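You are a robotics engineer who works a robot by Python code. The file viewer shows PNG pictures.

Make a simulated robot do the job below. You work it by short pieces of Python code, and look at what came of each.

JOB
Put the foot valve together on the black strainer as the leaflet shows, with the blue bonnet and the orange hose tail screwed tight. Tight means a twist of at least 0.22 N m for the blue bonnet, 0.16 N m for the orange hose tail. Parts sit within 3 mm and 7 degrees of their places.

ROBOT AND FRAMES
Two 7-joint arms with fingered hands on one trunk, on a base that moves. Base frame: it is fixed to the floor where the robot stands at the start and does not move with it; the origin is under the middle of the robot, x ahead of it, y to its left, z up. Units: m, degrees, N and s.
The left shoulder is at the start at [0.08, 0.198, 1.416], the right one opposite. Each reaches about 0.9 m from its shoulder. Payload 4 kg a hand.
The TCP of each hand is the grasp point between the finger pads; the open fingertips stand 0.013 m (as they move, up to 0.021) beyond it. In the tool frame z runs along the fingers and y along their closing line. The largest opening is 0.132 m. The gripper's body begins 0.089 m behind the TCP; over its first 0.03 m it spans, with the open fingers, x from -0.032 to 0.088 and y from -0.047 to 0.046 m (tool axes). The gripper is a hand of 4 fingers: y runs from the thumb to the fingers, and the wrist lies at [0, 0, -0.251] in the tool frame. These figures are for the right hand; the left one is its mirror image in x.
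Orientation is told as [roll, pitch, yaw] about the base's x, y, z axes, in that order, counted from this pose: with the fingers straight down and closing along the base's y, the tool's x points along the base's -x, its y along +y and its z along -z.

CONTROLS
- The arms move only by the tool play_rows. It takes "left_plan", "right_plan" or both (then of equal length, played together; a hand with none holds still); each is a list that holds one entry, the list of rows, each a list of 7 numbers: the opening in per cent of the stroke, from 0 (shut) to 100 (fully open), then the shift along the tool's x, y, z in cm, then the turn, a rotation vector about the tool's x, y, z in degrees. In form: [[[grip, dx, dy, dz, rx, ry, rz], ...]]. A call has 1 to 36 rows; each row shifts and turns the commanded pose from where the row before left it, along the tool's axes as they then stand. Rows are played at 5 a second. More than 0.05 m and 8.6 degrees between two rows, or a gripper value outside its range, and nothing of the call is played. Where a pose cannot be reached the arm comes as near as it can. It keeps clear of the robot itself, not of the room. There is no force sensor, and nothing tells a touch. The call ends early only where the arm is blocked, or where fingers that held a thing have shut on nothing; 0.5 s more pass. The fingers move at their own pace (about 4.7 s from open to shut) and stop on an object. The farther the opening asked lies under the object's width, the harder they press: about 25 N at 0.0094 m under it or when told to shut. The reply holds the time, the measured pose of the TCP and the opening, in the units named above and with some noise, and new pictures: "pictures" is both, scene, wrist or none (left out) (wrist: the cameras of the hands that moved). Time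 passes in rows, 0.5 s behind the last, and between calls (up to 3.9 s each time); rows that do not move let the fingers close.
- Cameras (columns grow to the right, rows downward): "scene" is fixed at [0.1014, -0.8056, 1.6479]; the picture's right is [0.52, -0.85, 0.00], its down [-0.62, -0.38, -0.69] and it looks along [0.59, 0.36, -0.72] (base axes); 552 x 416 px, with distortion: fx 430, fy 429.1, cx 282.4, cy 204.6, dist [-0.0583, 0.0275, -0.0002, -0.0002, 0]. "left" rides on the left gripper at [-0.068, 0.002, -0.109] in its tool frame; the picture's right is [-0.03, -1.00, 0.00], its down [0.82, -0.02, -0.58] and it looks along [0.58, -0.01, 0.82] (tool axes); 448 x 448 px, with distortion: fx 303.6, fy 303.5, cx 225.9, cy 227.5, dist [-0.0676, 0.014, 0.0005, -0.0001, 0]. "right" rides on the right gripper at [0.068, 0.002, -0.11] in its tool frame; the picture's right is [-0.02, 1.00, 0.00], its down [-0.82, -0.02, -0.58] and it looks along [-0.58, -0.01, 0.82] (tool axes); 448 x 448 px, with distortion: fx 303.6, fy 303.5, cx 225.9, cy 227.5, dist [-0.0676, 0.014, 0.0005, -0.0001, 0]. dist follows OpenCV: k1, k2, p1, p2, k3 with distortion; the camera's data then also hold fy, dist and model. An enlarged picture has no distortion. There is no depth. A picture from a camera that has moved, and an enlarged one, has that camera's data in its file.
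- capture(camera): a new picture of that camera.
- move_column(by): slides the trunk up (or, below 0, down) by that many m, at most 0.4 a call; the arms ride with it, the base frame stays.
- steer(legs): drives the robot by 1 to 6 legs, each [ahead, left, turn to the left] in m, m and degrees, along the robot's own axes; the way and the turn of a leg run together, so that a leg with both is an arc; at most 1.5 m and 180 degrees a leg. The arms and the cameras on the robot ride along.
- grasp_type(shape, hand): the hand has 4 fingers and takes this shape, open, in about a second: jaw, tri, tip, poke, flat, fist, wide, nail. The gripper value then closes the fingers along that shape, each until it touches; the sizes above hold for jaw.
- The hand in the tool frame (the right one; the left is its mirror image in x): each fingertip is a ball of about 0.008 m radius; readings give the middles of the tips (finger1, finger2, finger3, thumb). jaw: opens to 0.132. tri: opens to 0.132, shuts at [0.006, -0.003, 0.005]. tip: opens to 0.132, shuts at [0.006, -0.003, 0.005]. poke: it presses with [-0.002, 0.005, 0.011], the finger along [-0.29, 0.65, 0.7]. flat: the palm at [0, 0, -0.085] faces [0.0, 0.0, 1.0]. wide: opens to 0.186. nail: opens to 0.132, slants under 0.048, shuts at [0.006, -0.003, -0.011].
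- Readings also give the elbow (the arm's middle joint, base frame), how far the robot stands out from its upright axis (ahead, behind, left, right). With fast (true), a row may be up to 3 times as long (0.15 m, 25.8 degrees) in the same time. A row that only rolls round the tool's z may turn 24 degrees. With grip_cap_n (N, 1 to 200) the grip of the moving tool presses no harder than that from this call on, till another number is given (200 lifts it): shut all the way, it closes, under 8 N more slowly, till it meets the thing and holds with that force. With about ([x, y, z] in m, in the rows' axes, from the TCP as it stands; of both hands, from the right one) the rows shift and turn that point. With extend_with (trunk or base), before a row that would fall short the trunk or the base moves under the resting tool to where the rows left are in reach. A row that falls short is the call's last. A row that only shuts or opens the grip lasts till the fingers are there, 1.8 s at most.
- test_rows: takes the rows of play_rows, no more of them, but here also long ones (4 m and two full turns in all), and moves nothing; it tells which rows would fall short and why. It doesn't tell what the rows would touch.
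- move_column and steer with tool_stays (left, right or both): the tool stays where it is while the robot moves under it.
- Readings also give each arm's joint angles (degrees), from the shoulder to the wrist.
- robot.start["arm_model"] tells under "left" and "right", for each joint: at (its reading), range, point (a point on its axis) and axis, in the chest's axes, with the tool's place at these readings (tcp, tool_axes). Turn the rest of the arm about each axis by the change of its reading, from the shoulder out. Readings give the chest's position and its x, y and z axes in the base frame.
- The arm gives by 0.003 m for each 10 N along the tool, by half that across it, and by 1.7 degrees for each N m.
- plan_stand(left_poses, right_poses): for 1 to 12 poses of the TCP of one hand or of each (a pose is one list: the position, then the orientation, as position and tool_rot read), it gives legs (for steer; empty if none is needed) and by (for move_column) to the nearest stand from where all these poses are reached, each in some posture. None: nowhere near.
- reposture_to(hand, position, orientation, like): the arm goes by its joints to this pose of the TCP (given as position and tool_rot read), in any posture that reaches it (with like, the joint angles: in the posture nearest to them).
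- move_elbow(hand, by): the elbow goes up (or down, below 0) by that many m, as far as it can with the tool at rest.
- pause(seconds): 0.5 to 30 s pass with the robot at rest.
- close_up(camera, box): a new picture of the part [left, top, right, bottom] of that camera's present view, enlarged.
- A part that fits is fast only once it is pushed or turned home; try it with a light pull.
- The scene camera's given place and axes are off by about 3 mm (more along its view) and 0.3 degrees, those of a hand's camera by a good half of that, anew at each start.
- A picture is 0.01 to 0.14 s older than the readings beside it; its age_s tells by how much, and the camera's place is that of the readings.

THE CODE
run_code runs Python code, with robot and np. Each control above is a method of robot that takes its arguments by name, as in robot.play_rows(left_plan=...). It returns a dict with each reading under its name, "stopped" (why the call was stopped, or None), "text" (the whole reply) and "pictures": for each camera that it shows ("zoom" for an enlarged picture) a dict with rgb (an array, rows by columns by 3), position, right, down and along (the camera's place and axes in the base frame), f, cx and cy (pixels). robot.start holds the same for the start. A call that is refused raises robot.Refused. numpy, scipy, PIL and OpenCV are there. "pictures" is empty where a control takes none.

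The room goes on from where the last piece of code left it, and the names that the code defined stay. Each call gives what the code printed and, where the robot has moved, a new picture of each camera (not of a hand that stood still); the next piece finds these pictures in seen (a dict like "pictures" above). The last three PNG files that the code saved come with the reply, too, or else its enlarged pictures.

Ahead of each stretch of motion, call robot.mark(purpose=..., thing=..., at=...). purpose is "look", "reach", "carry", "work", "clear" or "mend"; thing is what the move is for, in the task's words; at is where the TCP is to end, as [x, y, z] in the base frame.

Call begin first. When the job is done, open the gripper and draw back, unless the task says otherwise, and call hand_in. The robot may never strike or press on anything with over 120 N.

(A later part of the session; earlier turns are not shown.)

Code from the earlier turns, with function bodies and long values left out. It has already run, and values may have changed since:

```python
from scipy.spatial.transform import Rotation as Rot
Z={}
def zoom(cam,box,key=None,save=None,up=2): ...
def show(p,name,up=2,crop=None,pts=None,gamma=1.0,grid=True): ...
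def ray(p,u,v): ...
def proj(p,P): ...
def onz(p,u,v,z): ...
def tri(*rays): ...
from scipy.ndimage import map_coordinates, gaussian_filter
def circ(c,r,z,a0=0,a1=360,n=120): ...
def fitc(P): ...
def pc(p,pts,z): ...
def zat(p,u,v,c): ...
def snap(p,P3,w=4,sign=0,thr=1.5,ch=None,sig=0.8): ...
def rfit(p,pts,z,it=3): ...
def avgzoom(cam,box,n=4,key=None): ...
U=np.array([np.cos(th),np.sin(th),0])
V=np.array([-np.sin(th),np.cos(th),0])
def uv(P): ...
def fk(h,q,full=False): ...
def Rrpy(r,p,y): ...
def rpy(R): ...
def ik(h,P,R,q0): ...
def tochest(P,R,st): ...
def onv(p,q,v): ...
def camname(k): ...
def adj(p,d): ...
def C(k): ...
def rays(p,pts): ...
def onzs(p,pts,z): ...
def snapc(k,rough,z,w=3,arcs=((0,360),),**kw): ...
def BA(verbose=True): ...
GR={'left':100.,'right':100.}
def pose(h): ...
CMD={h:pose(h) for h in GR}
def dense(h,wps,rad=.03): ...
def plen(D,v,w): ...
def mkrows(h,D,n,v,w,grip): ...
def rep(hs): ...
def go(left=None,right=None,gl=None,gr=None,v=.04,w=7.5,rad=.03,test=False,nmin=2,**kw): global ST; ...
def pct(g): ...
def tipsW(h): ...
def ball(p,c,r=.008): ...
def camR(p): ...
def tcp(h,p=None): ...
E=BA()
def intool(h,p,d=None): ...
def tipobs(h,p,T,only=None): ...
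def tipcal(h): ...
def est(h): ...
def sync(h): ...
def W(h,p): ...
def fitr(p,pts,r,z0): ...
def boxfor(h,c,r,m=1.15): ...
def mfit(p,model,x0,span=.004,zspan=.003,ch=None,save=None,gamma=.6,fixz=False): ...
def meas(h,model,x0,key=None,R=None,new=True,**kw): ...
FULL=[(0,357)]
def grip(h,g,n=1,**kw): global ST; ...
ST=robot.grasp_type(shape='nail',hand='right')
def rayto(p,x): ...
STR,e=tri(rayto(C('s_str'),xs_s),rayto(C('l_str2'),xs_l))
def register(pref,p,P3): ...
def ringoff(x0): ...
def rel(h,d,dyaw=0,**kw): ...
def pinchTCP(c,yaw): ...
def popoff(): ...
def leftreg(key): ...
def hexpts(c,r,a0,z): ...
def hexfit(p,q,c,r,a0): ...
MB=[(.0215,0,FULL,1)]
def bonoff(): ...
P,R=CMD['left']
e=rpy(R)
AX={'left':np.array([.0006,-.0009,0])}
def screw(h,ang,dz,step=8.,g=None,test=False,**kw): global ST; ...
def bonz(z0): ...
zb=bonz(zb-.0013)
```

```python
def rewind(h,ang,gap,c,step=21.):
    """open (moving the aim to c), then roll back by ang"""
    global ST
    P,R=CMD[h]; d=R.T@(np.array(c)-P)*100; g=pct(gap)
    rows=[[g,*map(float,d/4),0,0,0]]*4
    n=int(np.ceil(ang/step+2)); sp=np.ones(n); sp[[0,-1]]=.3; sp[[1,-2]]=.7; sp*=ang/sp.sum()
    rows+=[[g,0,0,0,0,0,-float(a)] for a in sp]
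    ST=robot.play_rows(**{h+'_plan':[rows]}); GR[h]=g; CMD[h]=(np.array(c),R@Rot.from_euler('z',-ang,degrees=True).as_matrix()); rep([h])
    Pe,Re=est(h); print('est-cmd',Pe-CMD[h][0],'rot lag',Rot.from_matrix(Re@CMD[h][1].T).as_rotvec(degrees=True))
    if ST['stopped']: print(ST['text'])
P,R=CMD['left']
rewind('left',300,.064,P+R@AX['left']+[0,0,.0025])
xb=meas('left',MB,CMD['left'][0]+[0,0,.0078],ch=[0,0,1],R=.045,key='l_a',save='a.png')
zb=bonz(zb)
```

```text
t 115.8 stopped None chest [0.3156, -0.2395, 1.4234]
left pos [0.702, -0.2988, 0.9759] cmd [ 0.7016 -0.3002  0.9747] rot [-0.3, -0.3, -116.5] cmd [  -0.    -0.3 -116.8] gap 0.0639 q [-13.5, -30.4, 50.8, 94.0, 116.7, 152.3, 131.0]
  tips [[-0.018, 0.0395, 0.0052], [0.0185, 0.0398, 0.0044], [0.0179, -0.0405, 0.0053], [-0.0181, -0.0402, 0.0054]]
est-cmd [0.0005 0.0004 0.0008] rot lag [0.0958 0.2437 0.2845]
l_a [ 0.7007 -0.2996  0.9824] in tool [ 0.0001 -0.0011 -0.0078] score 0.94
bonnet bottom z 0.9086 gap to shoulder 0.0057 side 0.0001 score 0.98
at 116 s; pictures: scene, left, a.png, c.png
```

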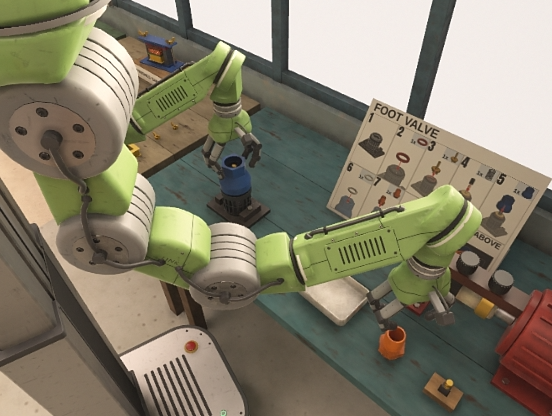

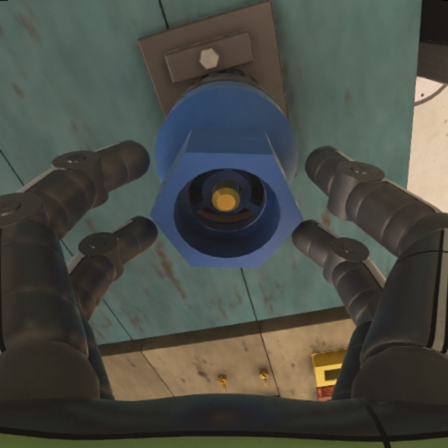

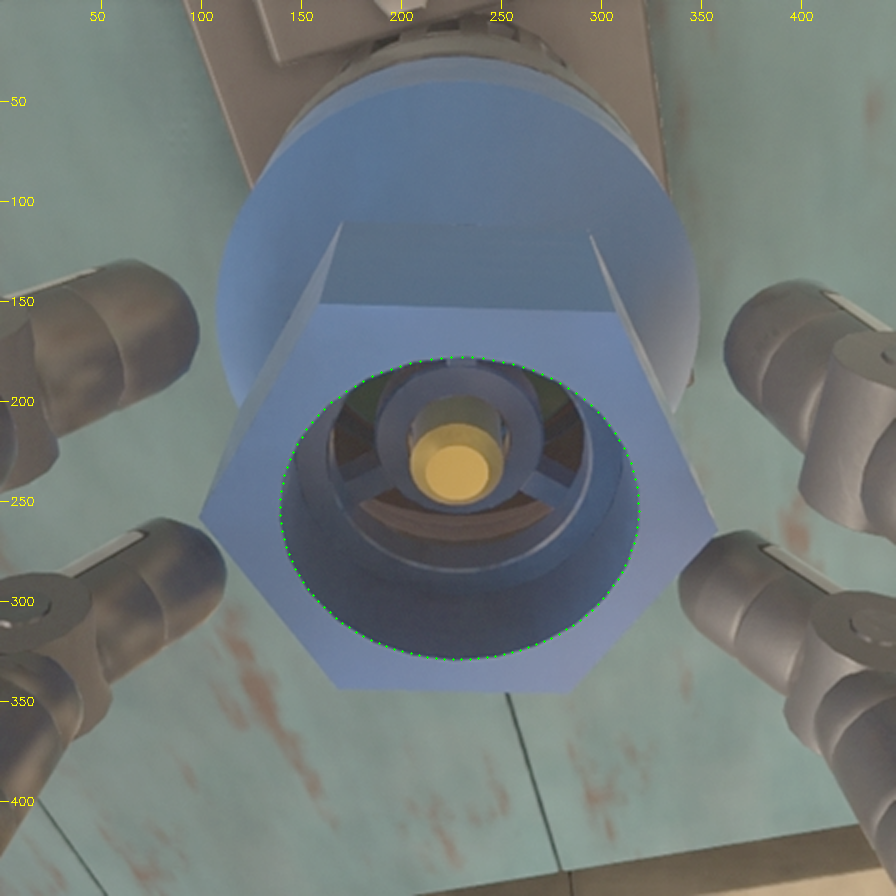

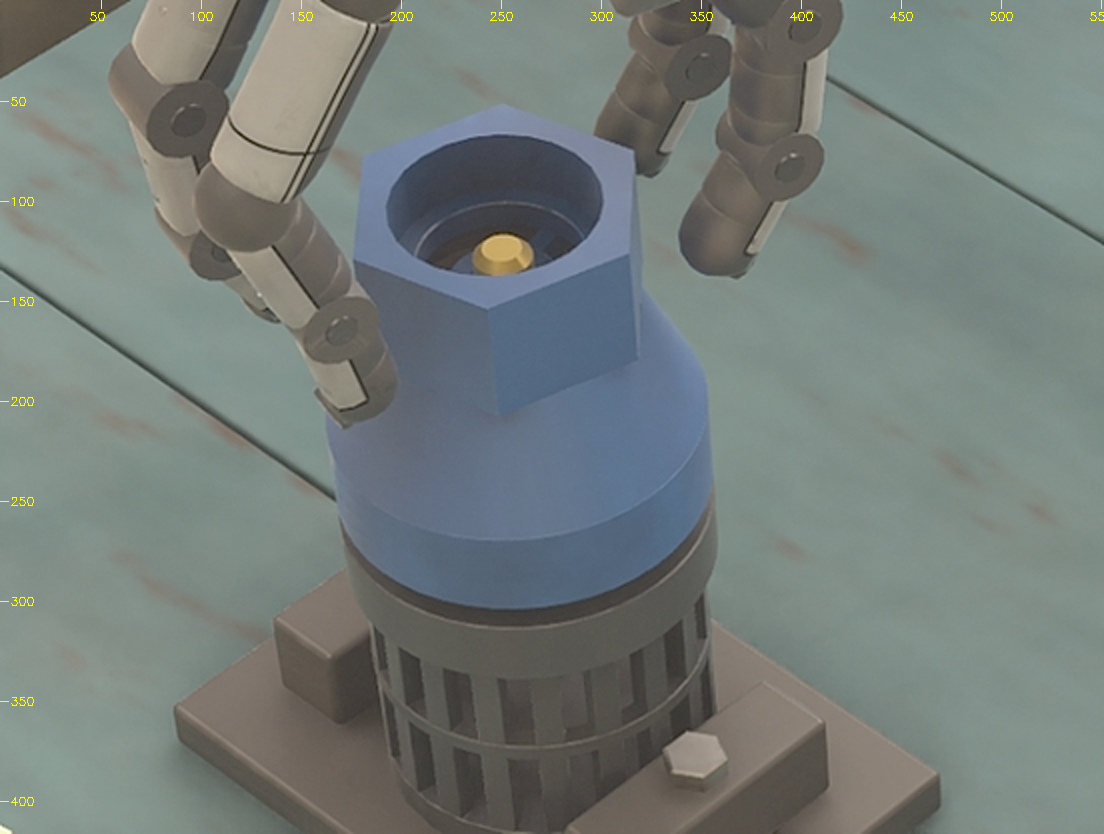

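```python
def hexang(h,key,c,r):
    """angle of the hexagon's corners against the closing line, from the hand camera"""
    p=W(h,Z[key]); g=gaussian_filter(p['rgb'].astype(float),(1,1,0)); gm=np.sqrt((np.gradient(g,axis=0)**2+np.gradient(g,axis=1)**2).sum(2)); y=rpy(CMD[h][1])[2]+90
    def f(a):
        H=hexpts(c,r,y+a,c[2]); Q=np.vstack([H[i]+np.linspace(.05,.95,25)[:,None]*(H[(i+1)%6]-H[i]) for i in range(6)]); u=proj(p,Q); return np.tanh(map_coordinates(gm,[u[:,1],u[:,0]],order=1)/4).mean()
    A=np.arange(-30,30,.2); s=[f(a) for a in A]; print('hex against hand %.1f deg (score %.2f)'%(A[np.argmax(s)],max(s))); return A[np.argmax(s)]
def bonstate():
    global zb,xb
    zb=bonz(zb-.001); xb=meas('left',MB,CMD['left'][0]+[0,0,.0078],ch=[0,0,1],R=.045,key='l_a',save='a.png'); return hexang('left','l_a',xb,.031)
hexang('left','l_a',xb,.031)
AX['left']=np.array([.0001,-.0006,0])
grip('left',0,1,grip_cap_n=12)
screw('left',300,.0024,step=8.58)
bonstate()
```

```text
hex against hand -0.2 deg (score 0.91)
t 118.0 stopped None chest [0.3158, -0.2395, 1.4233]
left pos [0.7012, -0.3002, 0.9752] cmd [ 0.7016 -0.3002  0.9747] rot [-0.3, -0.3, -116.8] cmd [  -0.    -0.3 -116.8] gap 0.0376 q [-13.5, -30.5, 50.9, 94.0, 116.6, 152.4, 130.7]
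  tips [[-0.0179, 0.0274, 0.0053], [0.0185, 0.0263, 0.0046], [0.018, -0.0271, 0.0046], [-0.0178, -0.027, 0.0049]]
t 125.7 stopped None chest [0.3143, -0.2399, 1.4172]
left pos [0.7019, -0.299, 0.9732] cmd [ 0.7016 -0.2996  0.9723] rot [-0.1, -0.1, -57.0] cmd [ -0.   -0.3 -56.8] gap 0.037 q [-13.6, -51.1, 84.9, 69.0, 133.9, 128.9, -152.0]
  tips [[-0.0181, 0.026, 0.005], [0.0178, 0.0247, 0.0048], [0.0184, -0.0263, 0.0052], [-0.0196, -0.0263, 0.0048]]
est-cmd [-0.0007  0.0001  0.0005] rot lag [ 0.0884  0.2025 -0.2074]
bonnet bottom z 0.9068 gap to shoulder 0.0039 side 0.0000 score 0.98
l_a [ 0.7008 -0.2999  0.9804] in tool [ 0.0001 -0.0009 -0.0081] score 0.93
hex against hand 0.8 deg (score 0.88)
at 126 s; pictures: scene, left, c.png, a.png
```

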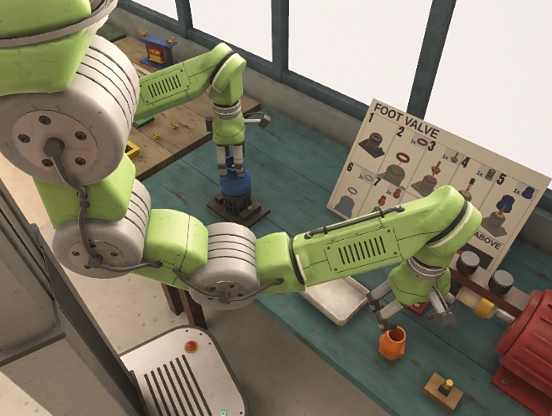

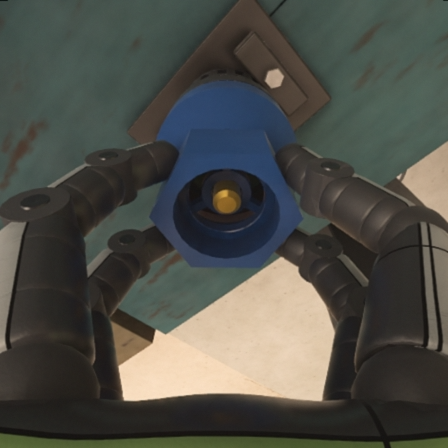

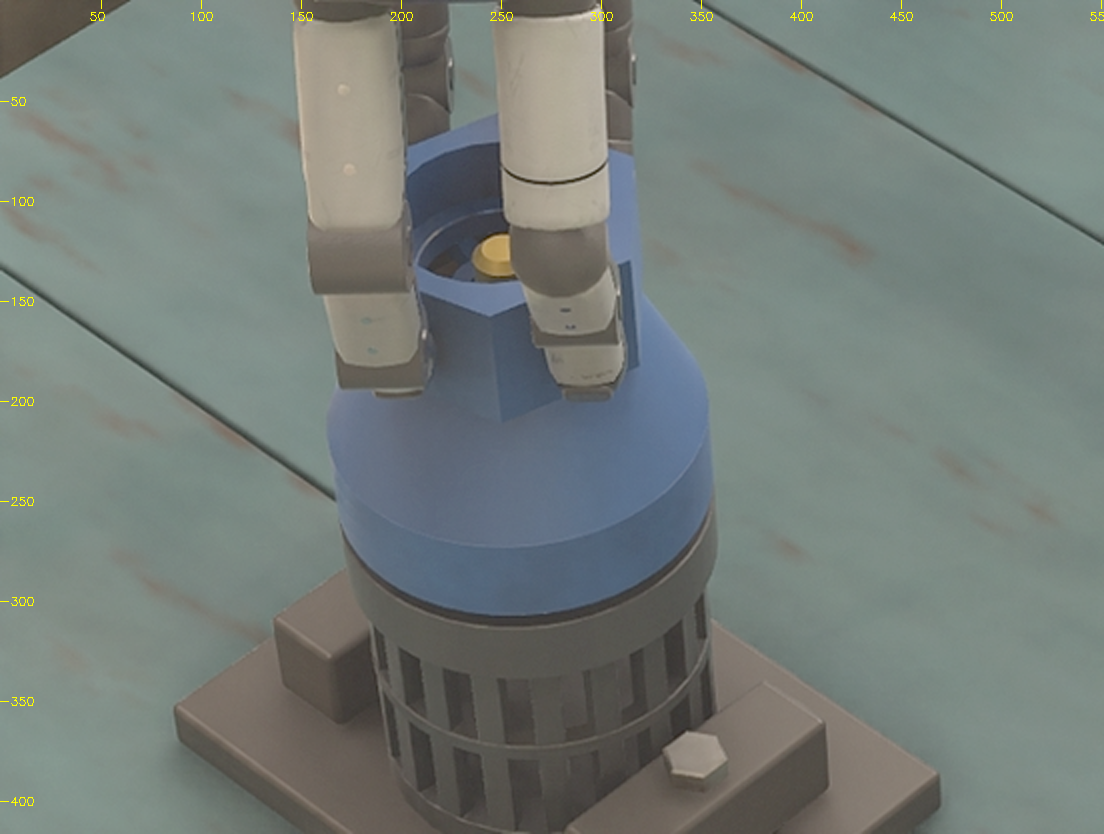

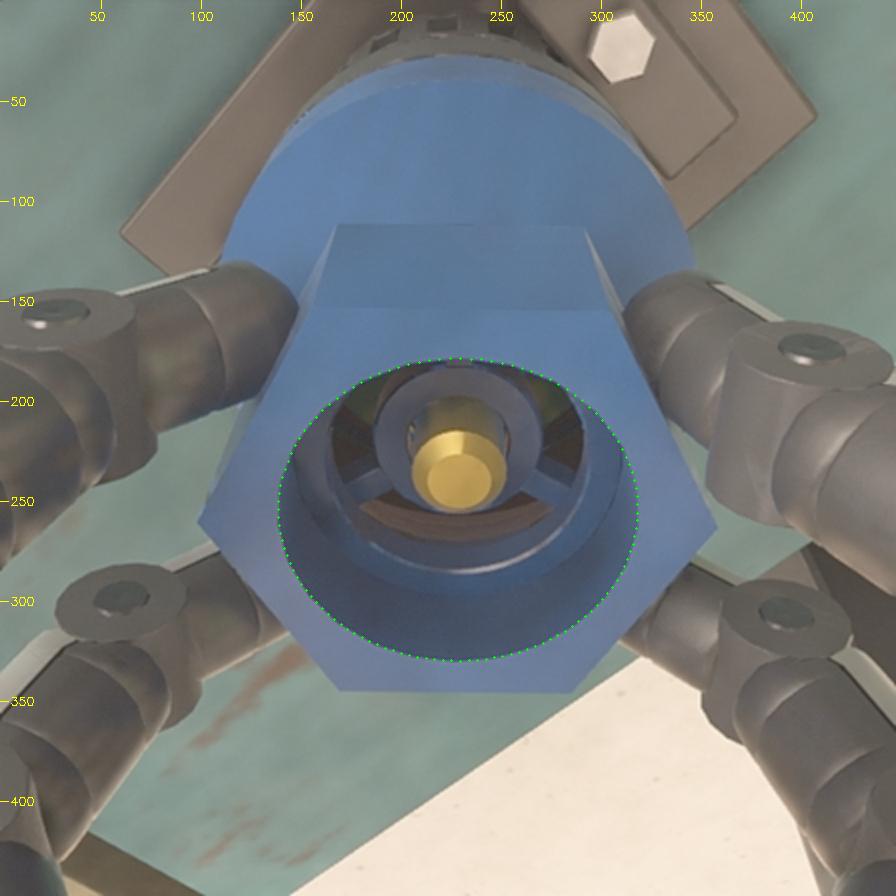

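```python
P,R=CMD['left']
rewind('left',300.8,.064,P+R@AX['left']*.5+[0,0,.0003])
xb=meas('left',MB,CMD['left'][0]+[0,0,.0078],ch=[0,0,1],R=.045,key='l_a'); hexang('left','l_a',xb,.031)
P,R=CMD['left']; t=R.T@(xb-P); assert np.linalg.norm(t[:2])<.0025
AX['left']=np.array([t[0],t[1]+.0005,0])
grip('left',0,1,grip_cap_n=12)
screw('left',150,.0014,step=8.4)
a=bonstate()
if abs(a)<2 and not ST['stopped']:
    screw('left',90,.0006,step=8.2); a=bonstate()
```

```text
t 131.8 stopped None chest [0.3147, -0.2401, 1.4221]
left pos [0.7022, -0.299, 0.9733] cmd [ 0.7014 -0.2997  0.9726] rot [0.3, -0.1, -116.1] cmd [   0.2   -0.1 -116. ] gap 0.0637 q [-13.7, -29.3, 48.0, 96.3, 115.6, 153.1, 130.8]
  tips [[-0.0175, 0.0394, 0.0048], [0.0175, 0.0392, 0.0049], [0.0179, -0.0399, 0.0053], [-0.0195, -0.0399, 0.0059]]
est-cmd [-0.0001  0.0003  0.0001] rot lag [ 0.0346  0.0191 -0.0887]
l_a [ 0.7012 -0.2996  0.9806] in tool [ 0.0001 -0.0001 -0.0081] score 0.95
hex against hand -0.0 deg (score 0.92)
t 133.6 stopped None chest [0.3148, -0.2404, 1.4221]
left pos [0.6998, -0.2992, 0.971] cmd [ 0.7014 -0.2997  0.9726] rot [0.1, -0.1, -116.2] cmd [   0.2   -0.1 -116. ] gap 0.0361 q [-13.9, -29.1, 47.6, 96.4, 115.8, 152.9, 131.1]
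  tips [[-0.0177, 0.0268, 0.0048], [0.0179, 0.0267, 0.0048], [0.0179, -0.0258, 0.0056], [-0.0195, -0.0255, 0.0049]]
t 137.9 stopped None chest [0.315, -0.2397, 1.4241]
left pos [0.7018, -0.3, 0.9699] cmd [ 0.7021 -0.2997  0.9712] rot [0.4, 0.0, 94.3] cmd [ 0.2 -0.1 94. ] gap 0.0368 q [-13.6, -43.8, 73.4, 76.2, 130.1, 134.6, -4.5]
  tips [[-0.0177, 0.0268, 0.0048], [0.0179, 0.0267, 0.0048], [0.0179, -0.0258, 0.0056], [-0.0195, -0.0255, 0.0049]]
est-cmd [-0.0004 -0.0001 -0.0009] rot lag [-0.0924  0.1445  0.2677]
bonnet bottom z 0.9058 gap to shoulder 0.0029 side 0.0000 score 0.98
l_a [ 0.7018 -0.3008  0.9807] in tool [ 0.001   0.0003 -0.0095] score 0.90
hex against hand -0.0 deg (score 0.89)
t 140.6 stopped None chest [0.3143, -0.2399, 1.4193]
left pos [0.7015, -0.3012, 0.9706] cmd [ 0.7018 -0.3002  0.9706] rot [0.4, 0.0, 4.2] cmd [ 0.2 -0.1  4. ] gap 0.0361 q [-14.1, -49.8, 83.8, 68.4, 133.6, 128.7, -90.2]
  tips [[-0.0177, 0.0268, 0.0048], [0.0179, 0.0267, 0.0048], [0.0179, -0.0258, 0.0056], [-0.0184, -0.0249, 0.0043]]
est-cmd [-0.0006 -0.0012  0.0003] rot lag [0.0748 0.1592 0.2093]
bonnet bottom z 0.9052 gap to shoulder 0.0023 side 0.0000 score 0.98
l_a [ 0.7007 -0.2999  0.9802] in tool [ 0.001   0.0004 -0.0096] score 0.93
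hex against hand 0.4 deg (score 0.88)
at 141 s; pictures: scene, left, c.png, a.png
```

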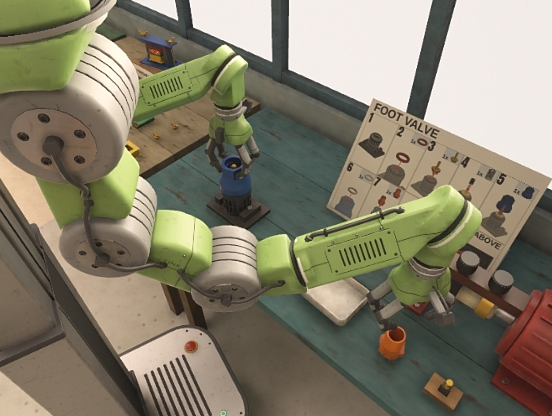

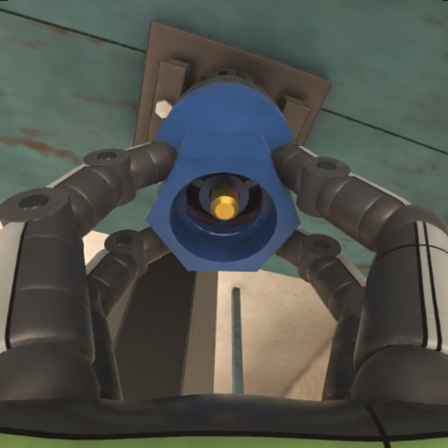

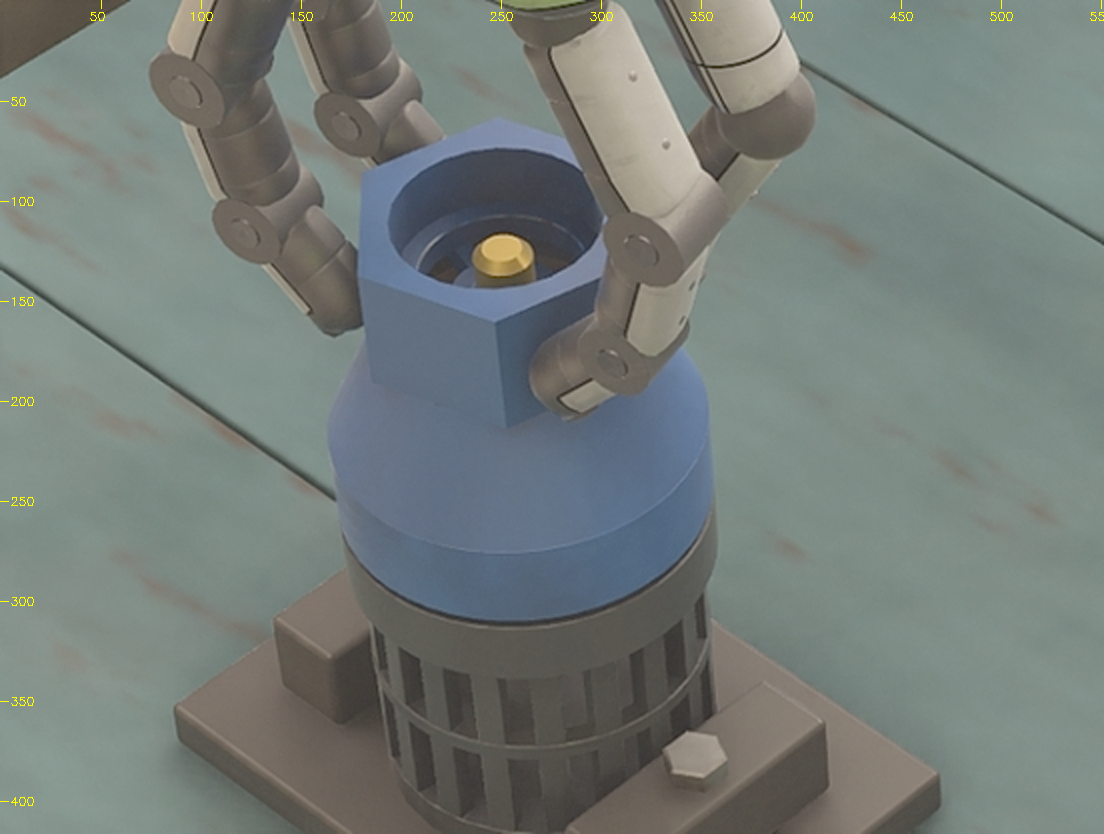

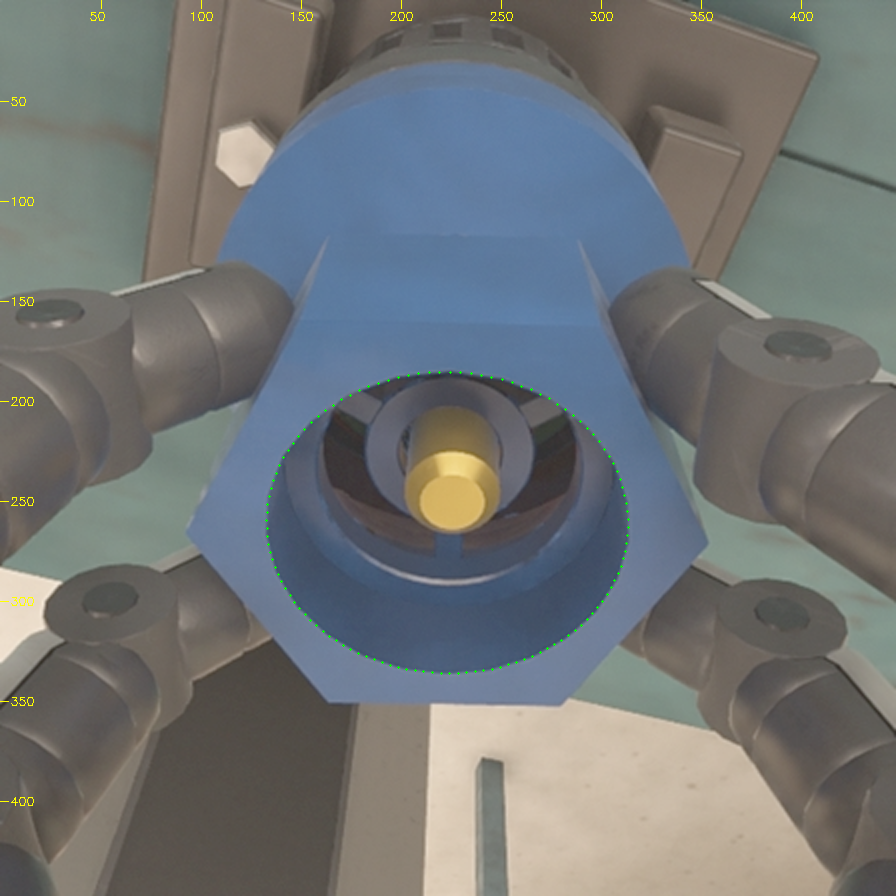

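```python
screw('left',68,.0005,step=8.2); a=bonstate()
show(Z['s_a'],'c.png',up=6,crop=(180,250,350,350),gamma=.6)
```

```text
t 143.1 stopped None chest [0.3153, -0.2385, 1.4174]
left pos [0.7016, -0.3, 0.9699] cmd [ 0.7014 -0.3     0.9701] rot [0.0, 0.1, -64.1] cmd [  0.2  -0.1 -64. ] gap 0.0365 q [-14.0, -51.6, 86.2, 67.0, 134.8, 127.1, -157.6]
  tips [[-0.0179, 0.0268, 0.0051], [0.0184, 0.0264, 0.0048], [0.0179, -0.0258, 0.0056], [-0.0191, -0.0264, 0.0052]]
est-cmd [-0.0006 -0.0004 -0.0006] rot lag [ 0.1005  0.3817 -0.133 ]
bonnet bottom z 0.9048 gap to shoulder 0.0019 side 0.0000 score 0.97
l_a [ 0.7007 -0.2991  0.9796] in tool [ 0.0011 -0.0002 -0.0096] score 0.91
hex against hand 0.4 deg (score 0.87)
at 143 s; pictures: scene, left, a.png, c.png
```

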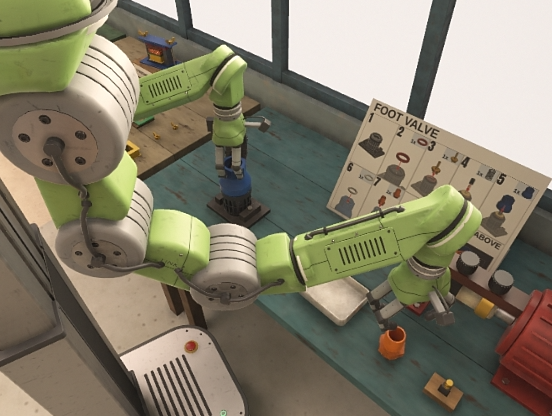

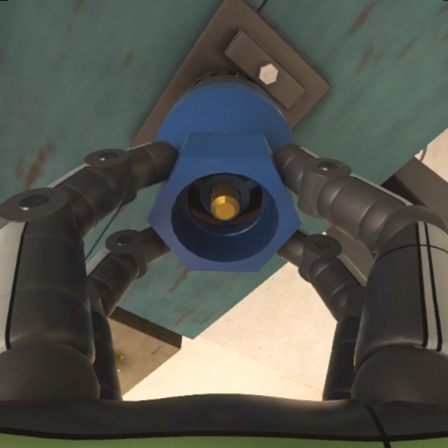

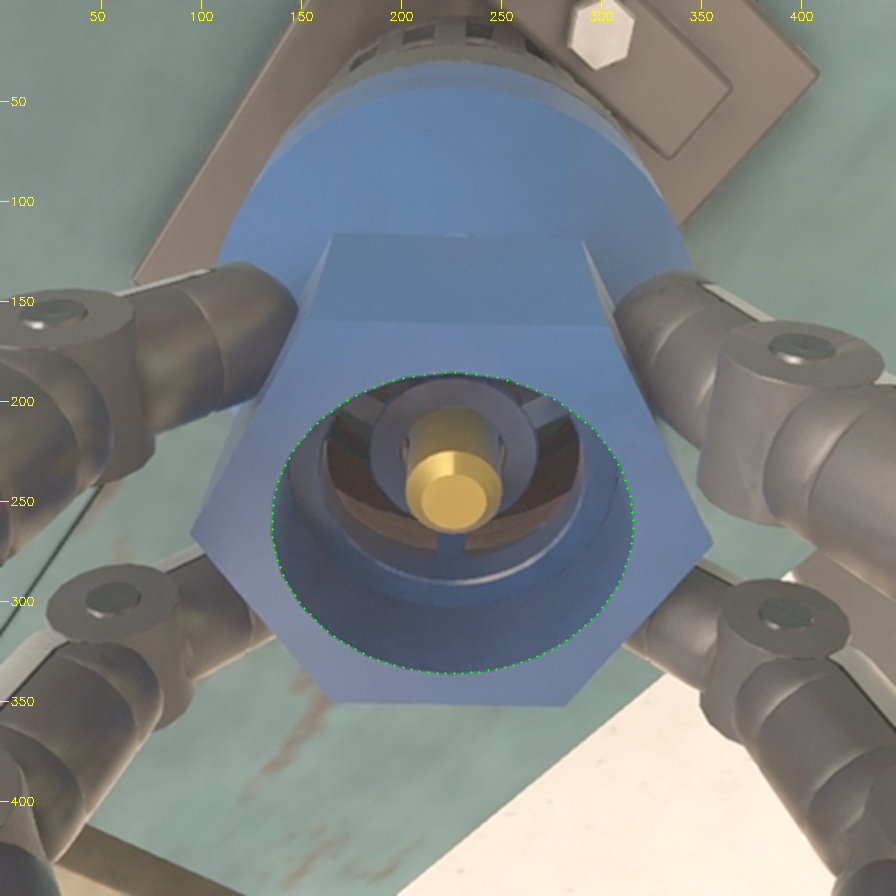

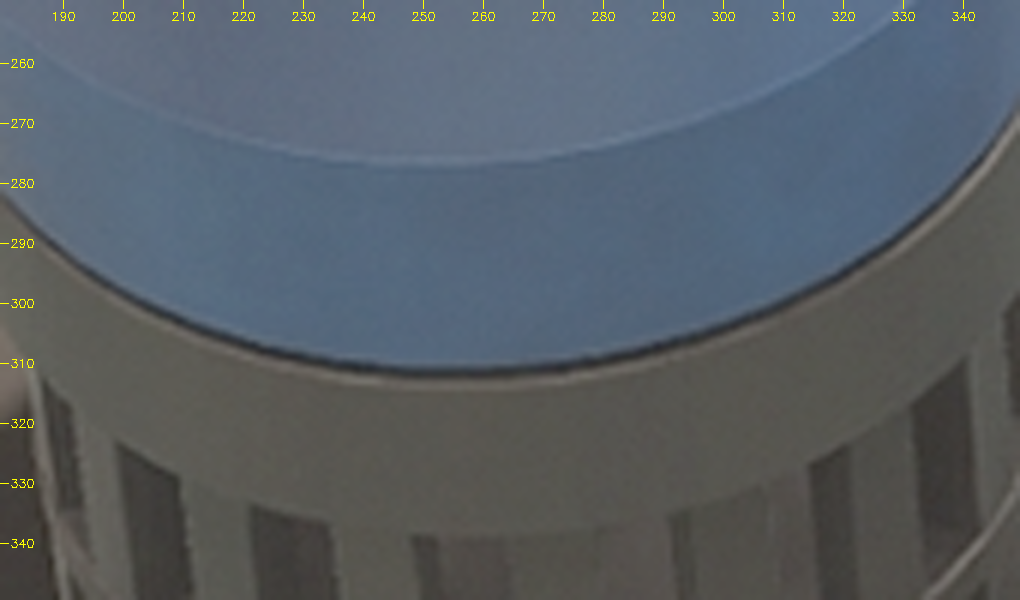

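```python
P,R=CMD['left']
rewind('left',300.4,.064,P+R@np.array([.0006,0,0])+[0,0,.0008])
xb=meas('left',MB,CMD['left'][0]+[0,0,.0085],ch=[0,0,1],R=.045,key='l_a'); hexang('left','l_a',xb,.031)
P,R=CMD['left']; t=R.T@(xb-P); assert np.linalg.norm(t[:2])<.0025
AX['left']=np.array([t[0],t[1]+.0004,0])
grip('left',0,1,grip_cap_n=12)
def lag(h): return Rot.from_matrix(est(h)[1]@CMD[h][1].T).as_rotvec(degrees=True)[2]
tot=0
for s in [60,50,40,30,25,25,25,25,25]:
    screw('left',s,s/360*.00225,step=8.); tot+=s; a=bonstate(); print('--- turned',tot)
    if abs(a)>1.8 or lag('left')>.55 or ST['stopped']: break
```

```text
t 148.7 stopped None chest [0.3163, -0.2401, 1.4243]
left pos [0.7007, -0.2992, 0.969] cmd [ 0.7012 -0.2995  0.9709] rot [-0.1, 0.2, -123.4] cmd [   0.2    0.1 -123.6] gap 0.0635 q [-13.8, -27.9, 45.6, 96.8, 116.1, 152.3, 124.3]
  tips [[-0.0178, 0.0398, 0.0053], [0.0179, 0.04, 0.0051], [0.0179, -0.0404, 0.0048], [-0.018, -0.0398, 0.006]]
est-cmd [-0.0008 -0.0005 -0.0021] rot lag [0.2081 0.308  0.2082]
l_a [ 0.7008 -0.2992  0.9817] in tool [ 0.0001 -0.0005 -0.0109] score 0.95
hex against hand -0.4 deg (score 0.93)
t 150.4 stopped None chest [0.316, -0.2399, 1.4242]
left pos [0.7003, -0.299, 0.9687] cmd [ 0.7012 -0.2995  0.9709] rot [-0.1, 0.1, -123.6] cmd [   0.2    0.1 -123.6] gap 0.0375 q [-13.8, -27.9, 45.5, 96.8, 116.2, 152.2, 124.1]
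  tips [[-0.0175, 0.0273, 0.005], [0.0181, 0.0259, 0.0057], [0.0183, -0.0258, 0.0047], [-0.0182, -0.0269, 0.0056]]
t 152.7 stopped None chest [0.3164, -0.2396, 1.4245]
left pos [0.7024, -0.2999, 0.9678] cmd [ 0.7011 -0.2995  0.9705] rot [0.2, 0.1, 176.4] cmd [  0.2   0.1 176.4] gap 0.0368 q [-13.8, -33.9, 55.6, 89.7, 122.5, 144.8, 70.2]
  tips [[-0.0175, 0.0273, 0.005], [0.0181, 0.0259, 0.0057], [0.0183, -0.0258, 0.0047], [-0.0188, -0.026, 0.0047]]
est-cmd [ 0.0011 -0.0005 -0.0025] rot lag [ 0.1139  0.1341 -0.0192]
bonnet bottom z 0.9047 gap to shoulder 0.0018 side 0.0000 score 0.98
l_a [ 0.7009 -0.2993  0.9816] in tool [-0.0002 -0.0001 -0.0112] score 0.96
hex against hand 1.2 deg (score 0.99)
--- turned 60
t 154.8 stopped None chest [0.3173, -0.2414, 1.4237]
left pos [0.7022, -0.3004, 0.9675] cmd [ 0.7011 -0.2994  0.9702] rot [0.2, -0.1, 126.4] cmd [  0.2   0.1 126.4] gap 0.0373 q [-13.7, -38.8, 63.8, 83.6, 126.7, 139.4, 24.3]
  tips [[-0.0175, 0.0273, 0.005], [0.0181, 0.0259, 0.0057], [0.0182, -0.0242, 0.0052], [-0.0185, -0.0265, 0.0056]]
est-cmd [ 0.0008 -0.0009 -0.0022] rot lag [ 0.2399  0.1022 -0.0363]
bonnet bottom z 0.9044 gap to shoulder 0.0016 side 0.0000 score 0.97
l_a [ 0.701  -0.2996  0.9811] in tool [ 0.0001  0.0002 -0.011 ] score 0.94
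hex against hand 0.6 deg (score 0.96)
--- turned 110
t 156.5 stopped None chest [0.3173, -0.2413, 1.4237]
left pos [0.701, -0.3014, 0.9676] cmd [ 0.7011 -0.2993  0.9699] rot [0.2, 0.2, 86.3] cmd [ 0.2  0.1 86.4] gap 0.0373 q [-13.9, -42.5, 69.7, 79.2, 129.9, 135.0, -12.4]
  tips [[-0.0175, 0.0273, 0.005], [0.0181, 0.0259, 0.0057], [0.0182, -0.0242, 0.0052], [-0.0185, -0.0265, 0.0056]]
est-cmd [ 0.0003 -0.0017 -0.0021] rot lag [-0.0742 -0.1785 -0.0979]
bonnet bottom z 0.9038 gap to shoulder 0.0009 side 0.0000 score 0.97
l_a [ 0.701  -0.2995  0.9808] in tool [ 0.0002  0.0001 -0.0109] score 0.93
hex against hand 1.0 deg (score 0.91)
--- turned 150
t 158.1 stopped None chest [0.3168, -0.2416, 1.4237]
left pos [0.7005, -0.301, 0.968] cmd [ 0.7011 -0.2993  0.9697] rot [0.4, 0.1, 57.6] cmd [ 0.2  0.1 56.4] gap 0.0359 q [-13.8, -44.9, 74.5, 75.2, 131.4, 132.7, -39.8]
  tips [[-0.0175, 0.0273, 0.005], [0.0181, 0.0259, 0.0057], [0.0175, -0.0265, 0.0052], [-0.0189, -0.0262, 0.006]]
est-cmd [-0.0004 -0.0014 -0.0018] rot lag [0.1    0.0788 1.1658]
bonnet bottom z 0.9036 gap to shoulder 0.0007 side 0.0000 score 0.98
l_a [ 0.701  -0.3     0.9801] in tool [ 0.0007 -0.0002 -0.0103] score 0.89
hex against hand 5.4 deg (score 0.93)
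--- turned 180
at 158 s; pictures: scene, left, c.png, a.png
```

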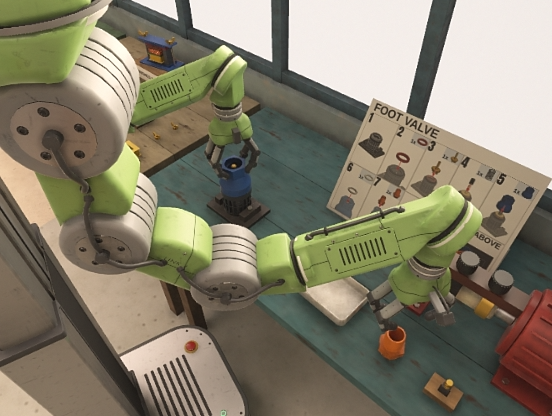

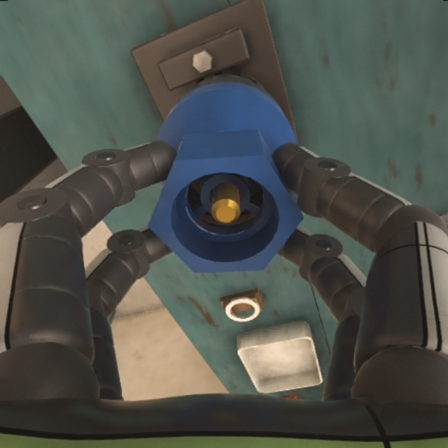

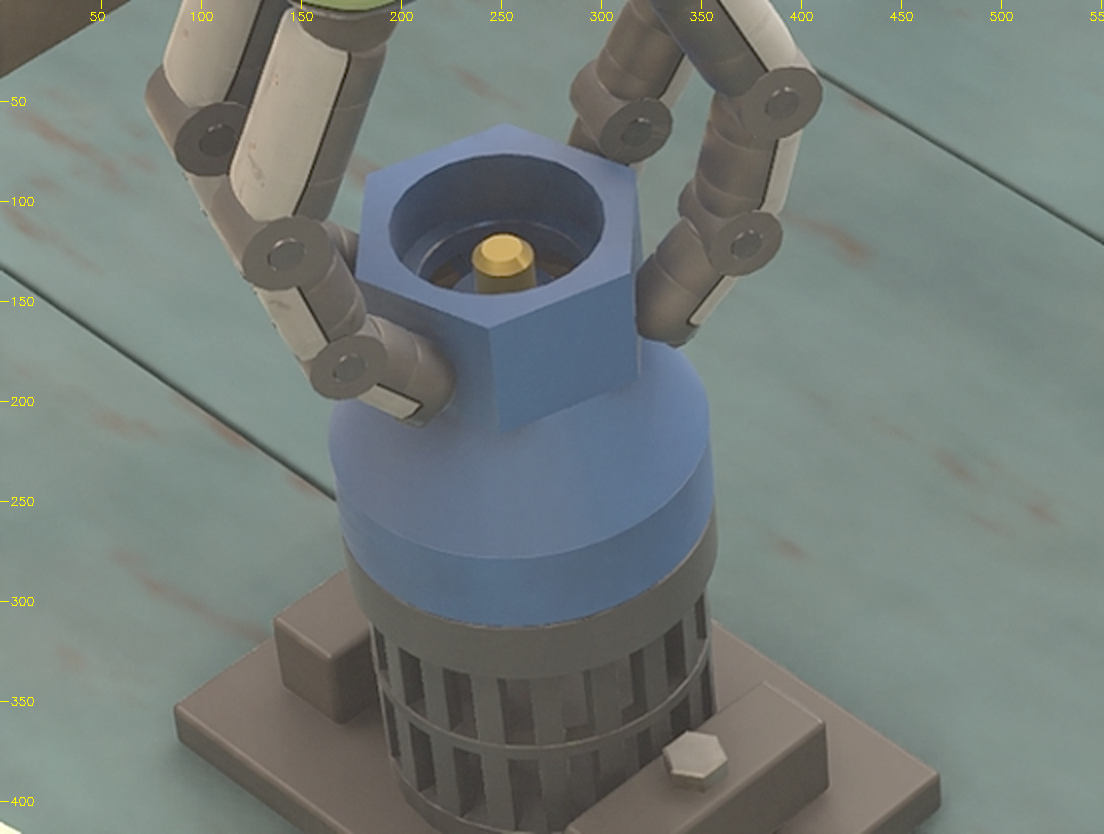

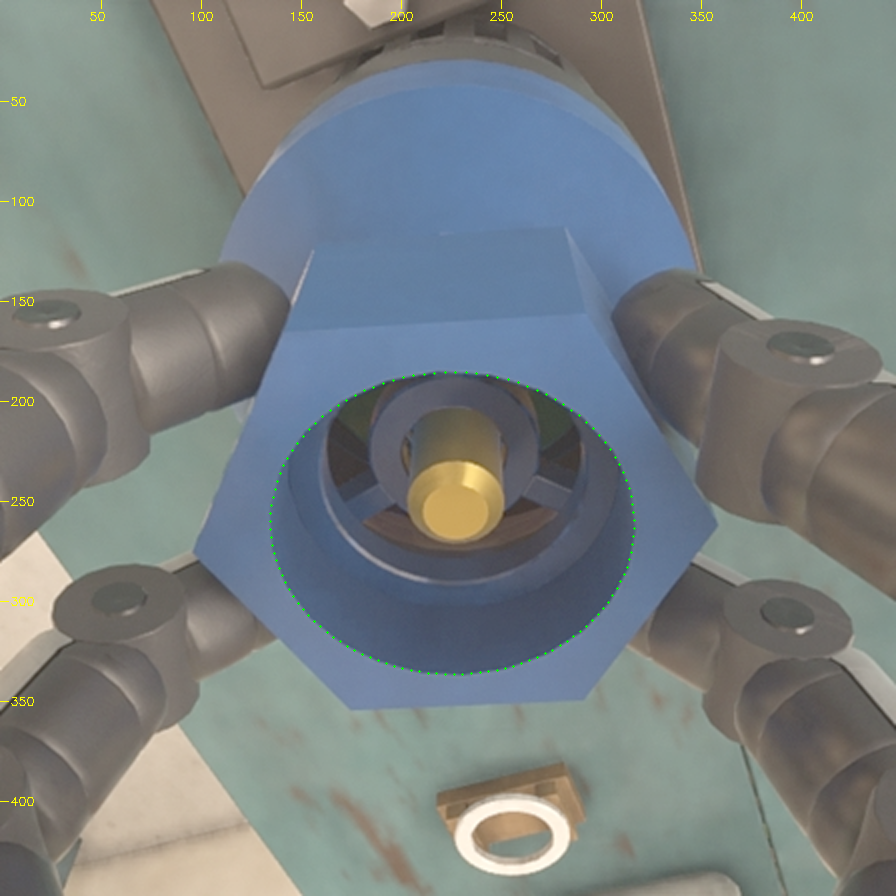

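```python
robot.mark(purpose='clear',thing='blue bonnet',at=[float(STR[0]),float(STR[1]),1.01])
grip('left',pct(.06)); print('lag after release',lag('left')); sync('left'); a=bonstate(); BT=np.r_[STR[:2],zb+.0732]; print('corner at',rpy(CMD['left'][1])[2]+90+a,BT)
WASH=E['win'][:3].copy(); g=pinchTCP(WASH,-10.7); P=CMD['left'][0]
robot.mark(purpose='reach',thing='white washer',at=[float(g[0]),float(g[1]),.843])
args=dict(left=[[P[0],P[1],1.014,56.4],[.665,-.375,1.008,38],[*g,.94,-10.7],[*g,.878,-10.7]],gl=lambda t:pct(.06) if t<.4 else pct(.05),v=.03,rad=.02)
go(**args,test=True)
for nm,a,b in [('rail near -v',(260,249),(165.5,164.5)),('rail near +v',(209.5,212),(282,175.5)),('base near -v',(252,268),(174,128)),('base near +v',(203.5,230),(288,139))]:
    X,e=tri(ray(C('s_wash'),*a),ray(C('r_wash'),*b)); print(nm,(X-WASH)@U,(X-WASH)@V,X[2],e[0])
print(pc(C('l_wash'),[(143.5,255),(300,228),(215,301),(160,286),(280,272)],WASH[2]))
```

```text
t 159.4 stopped None chest [0.3146, -0.2399, 1.4244]
left pos [0.702, -0.3003, 0.9706] cmd [ 0.7011 -0.2993  0.9697] rot [0.4, 0.1, 56.6] cmd [ 0.2  0.1 56.4] gap 0.0596 q [-13.7, -45.0, 75.1, 74.9, 131.1, 133.1, -41.1]
  tips [[-0.0178, 0.0365, 0.0053], [0.0177, 0.039, 0.0048], [0.0181, -0.0379, 0.0049], [-0.0183, -0.0376, 0.0065]]
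lag after release 0.21478996597916286
bonnet bottom z 0.9036 gap to shoulder 0.0007 side 0.0000 score 0.98
l_a [ 0.7006 -0.3013  0.9785] in tool [ 0.002   0.0002 -0.0075] score 0.90
hex against hand 6.4 deg (score 0.87)
corner at 153.0104076584121 [ 0.7015 -0.3008  0.9768]
15 every row is in reach
left fingertips at the last pose, as now bent (base frame): [[0.607, -0.47, 0.872], [0.572, -0.461, 0.872], [0.558, -0.537, 0.873], [0.593, -0.543, 0.872]]
rail near -v -0.020345688635564813 -0.012599209608746047 0.8342401168134469 0.0001578957726464651
rail near +v -0.020648955479514154 0.013099349349081758 0.8340793847744259 0.0001615618959640385
base near -v -0.0248977833358281 -0.012647260248255758 0.8272175492274668 0.00016115241020308463
base near +v -0.02454097668786587 0.012752005135864525 0.8267831516996828 9.202766424229411e-05
(array([ 0.6012, -0.5063]), np.float64(0.020844041629013432))
at 159 s; pictures: scene, left, c.png, a.png
```

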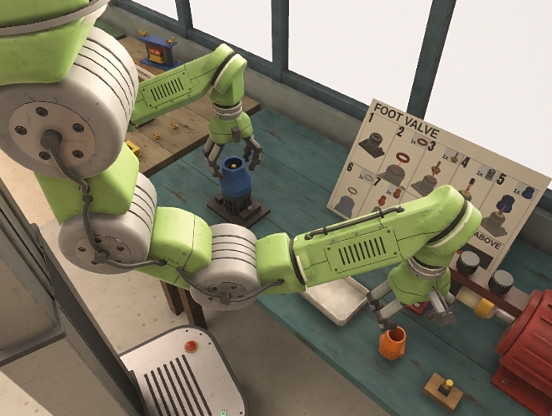

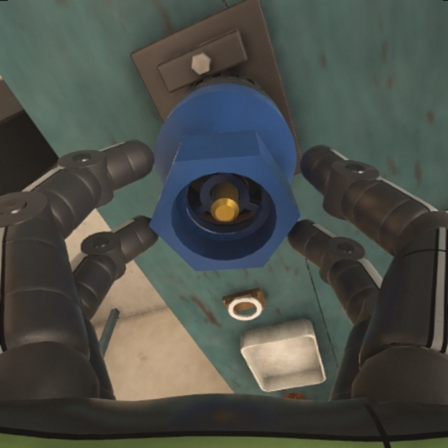

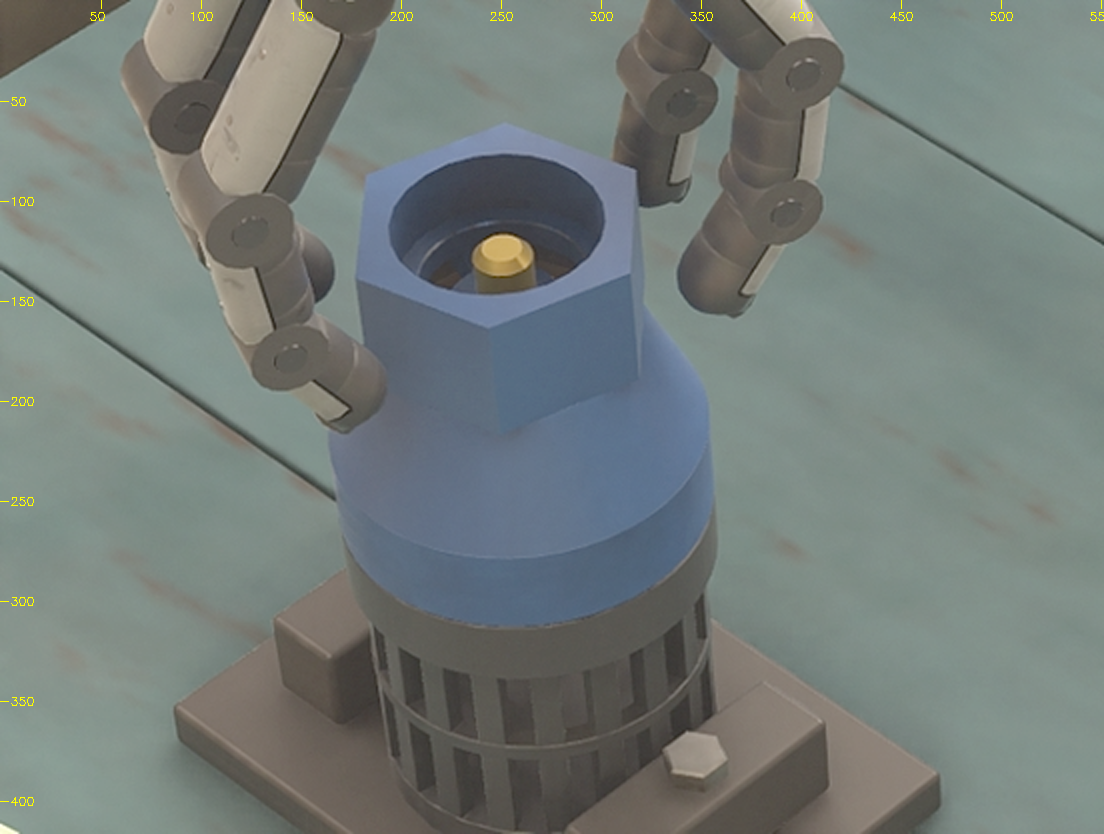

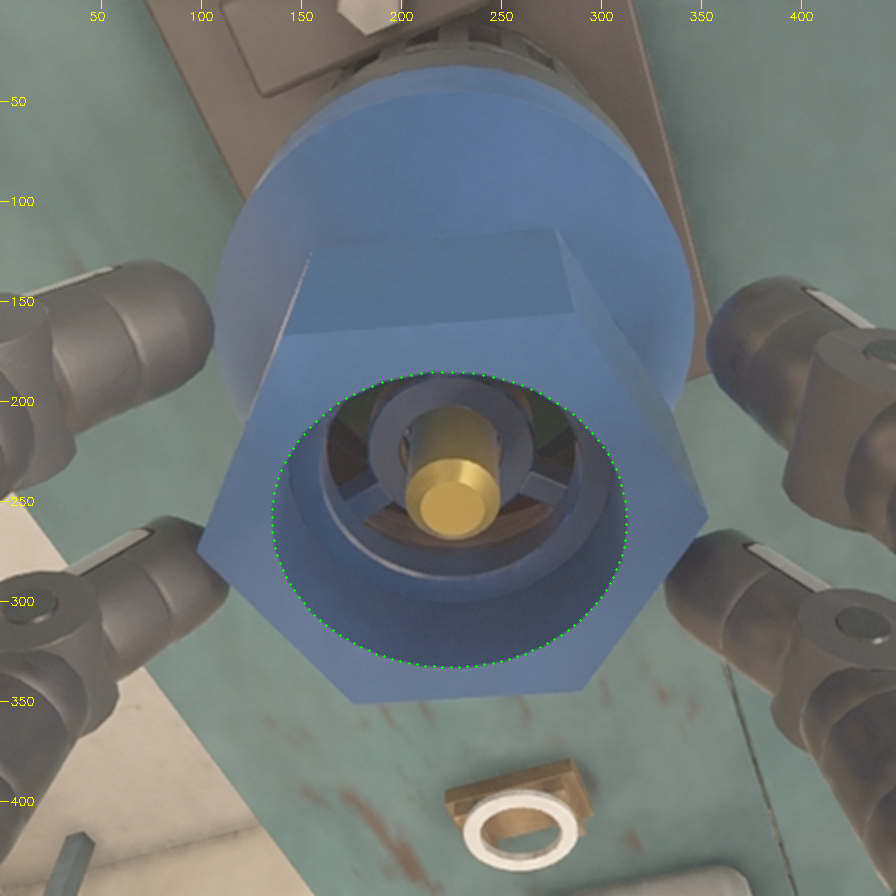

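```python
go(**args); print(est('left')[0]); sync('left')
MW=[(E['win'][3],0,FULL,1),(.0208,0,[(90,270)],-1)]
xw=meas('left',MW,WASH,R=.03,save='a.png',gamma=1,zspan=.001)
zoom('scene',[192,135,284,204],'s_bt'); zoom('scene',[250,225,342,294],'s_t'); show(Z['s_t'],'b.png')
show(seen['left'] if False else robot.capture(camera='left')['pictures']['left'],'c.png')
```

```text
t 162.9 stopped None chest [0.3149, -0.2412, 1.4242]
left pos [0.5832, -0.5041, 0.878] cmd [ 0.5829 -0.5028  0.878 ] rot [0.1, 0.0, -10.8] cmd [  0.    0.  -10.7] gap 0.0494 q [-47.5, -10.9, 54.1, 47.6, 144.3, 110.3, -61.4]
  tips [[-0.0184, 0.0331, 0.0055], [0.0182, 0.0336, 0.0048], [0.0185, -0.0329, 0.0047], [-0.0171, -0.0337, 0.006]]
[ 0.5832 -0.5046  0.8777]
l_t [ 0.6004 -0.5064  0.8376] in tool [-0.0172  0.0015  0.0401] score 0.93
at 163 s; pictures: scene, left, a.png, b.png, c.png
```

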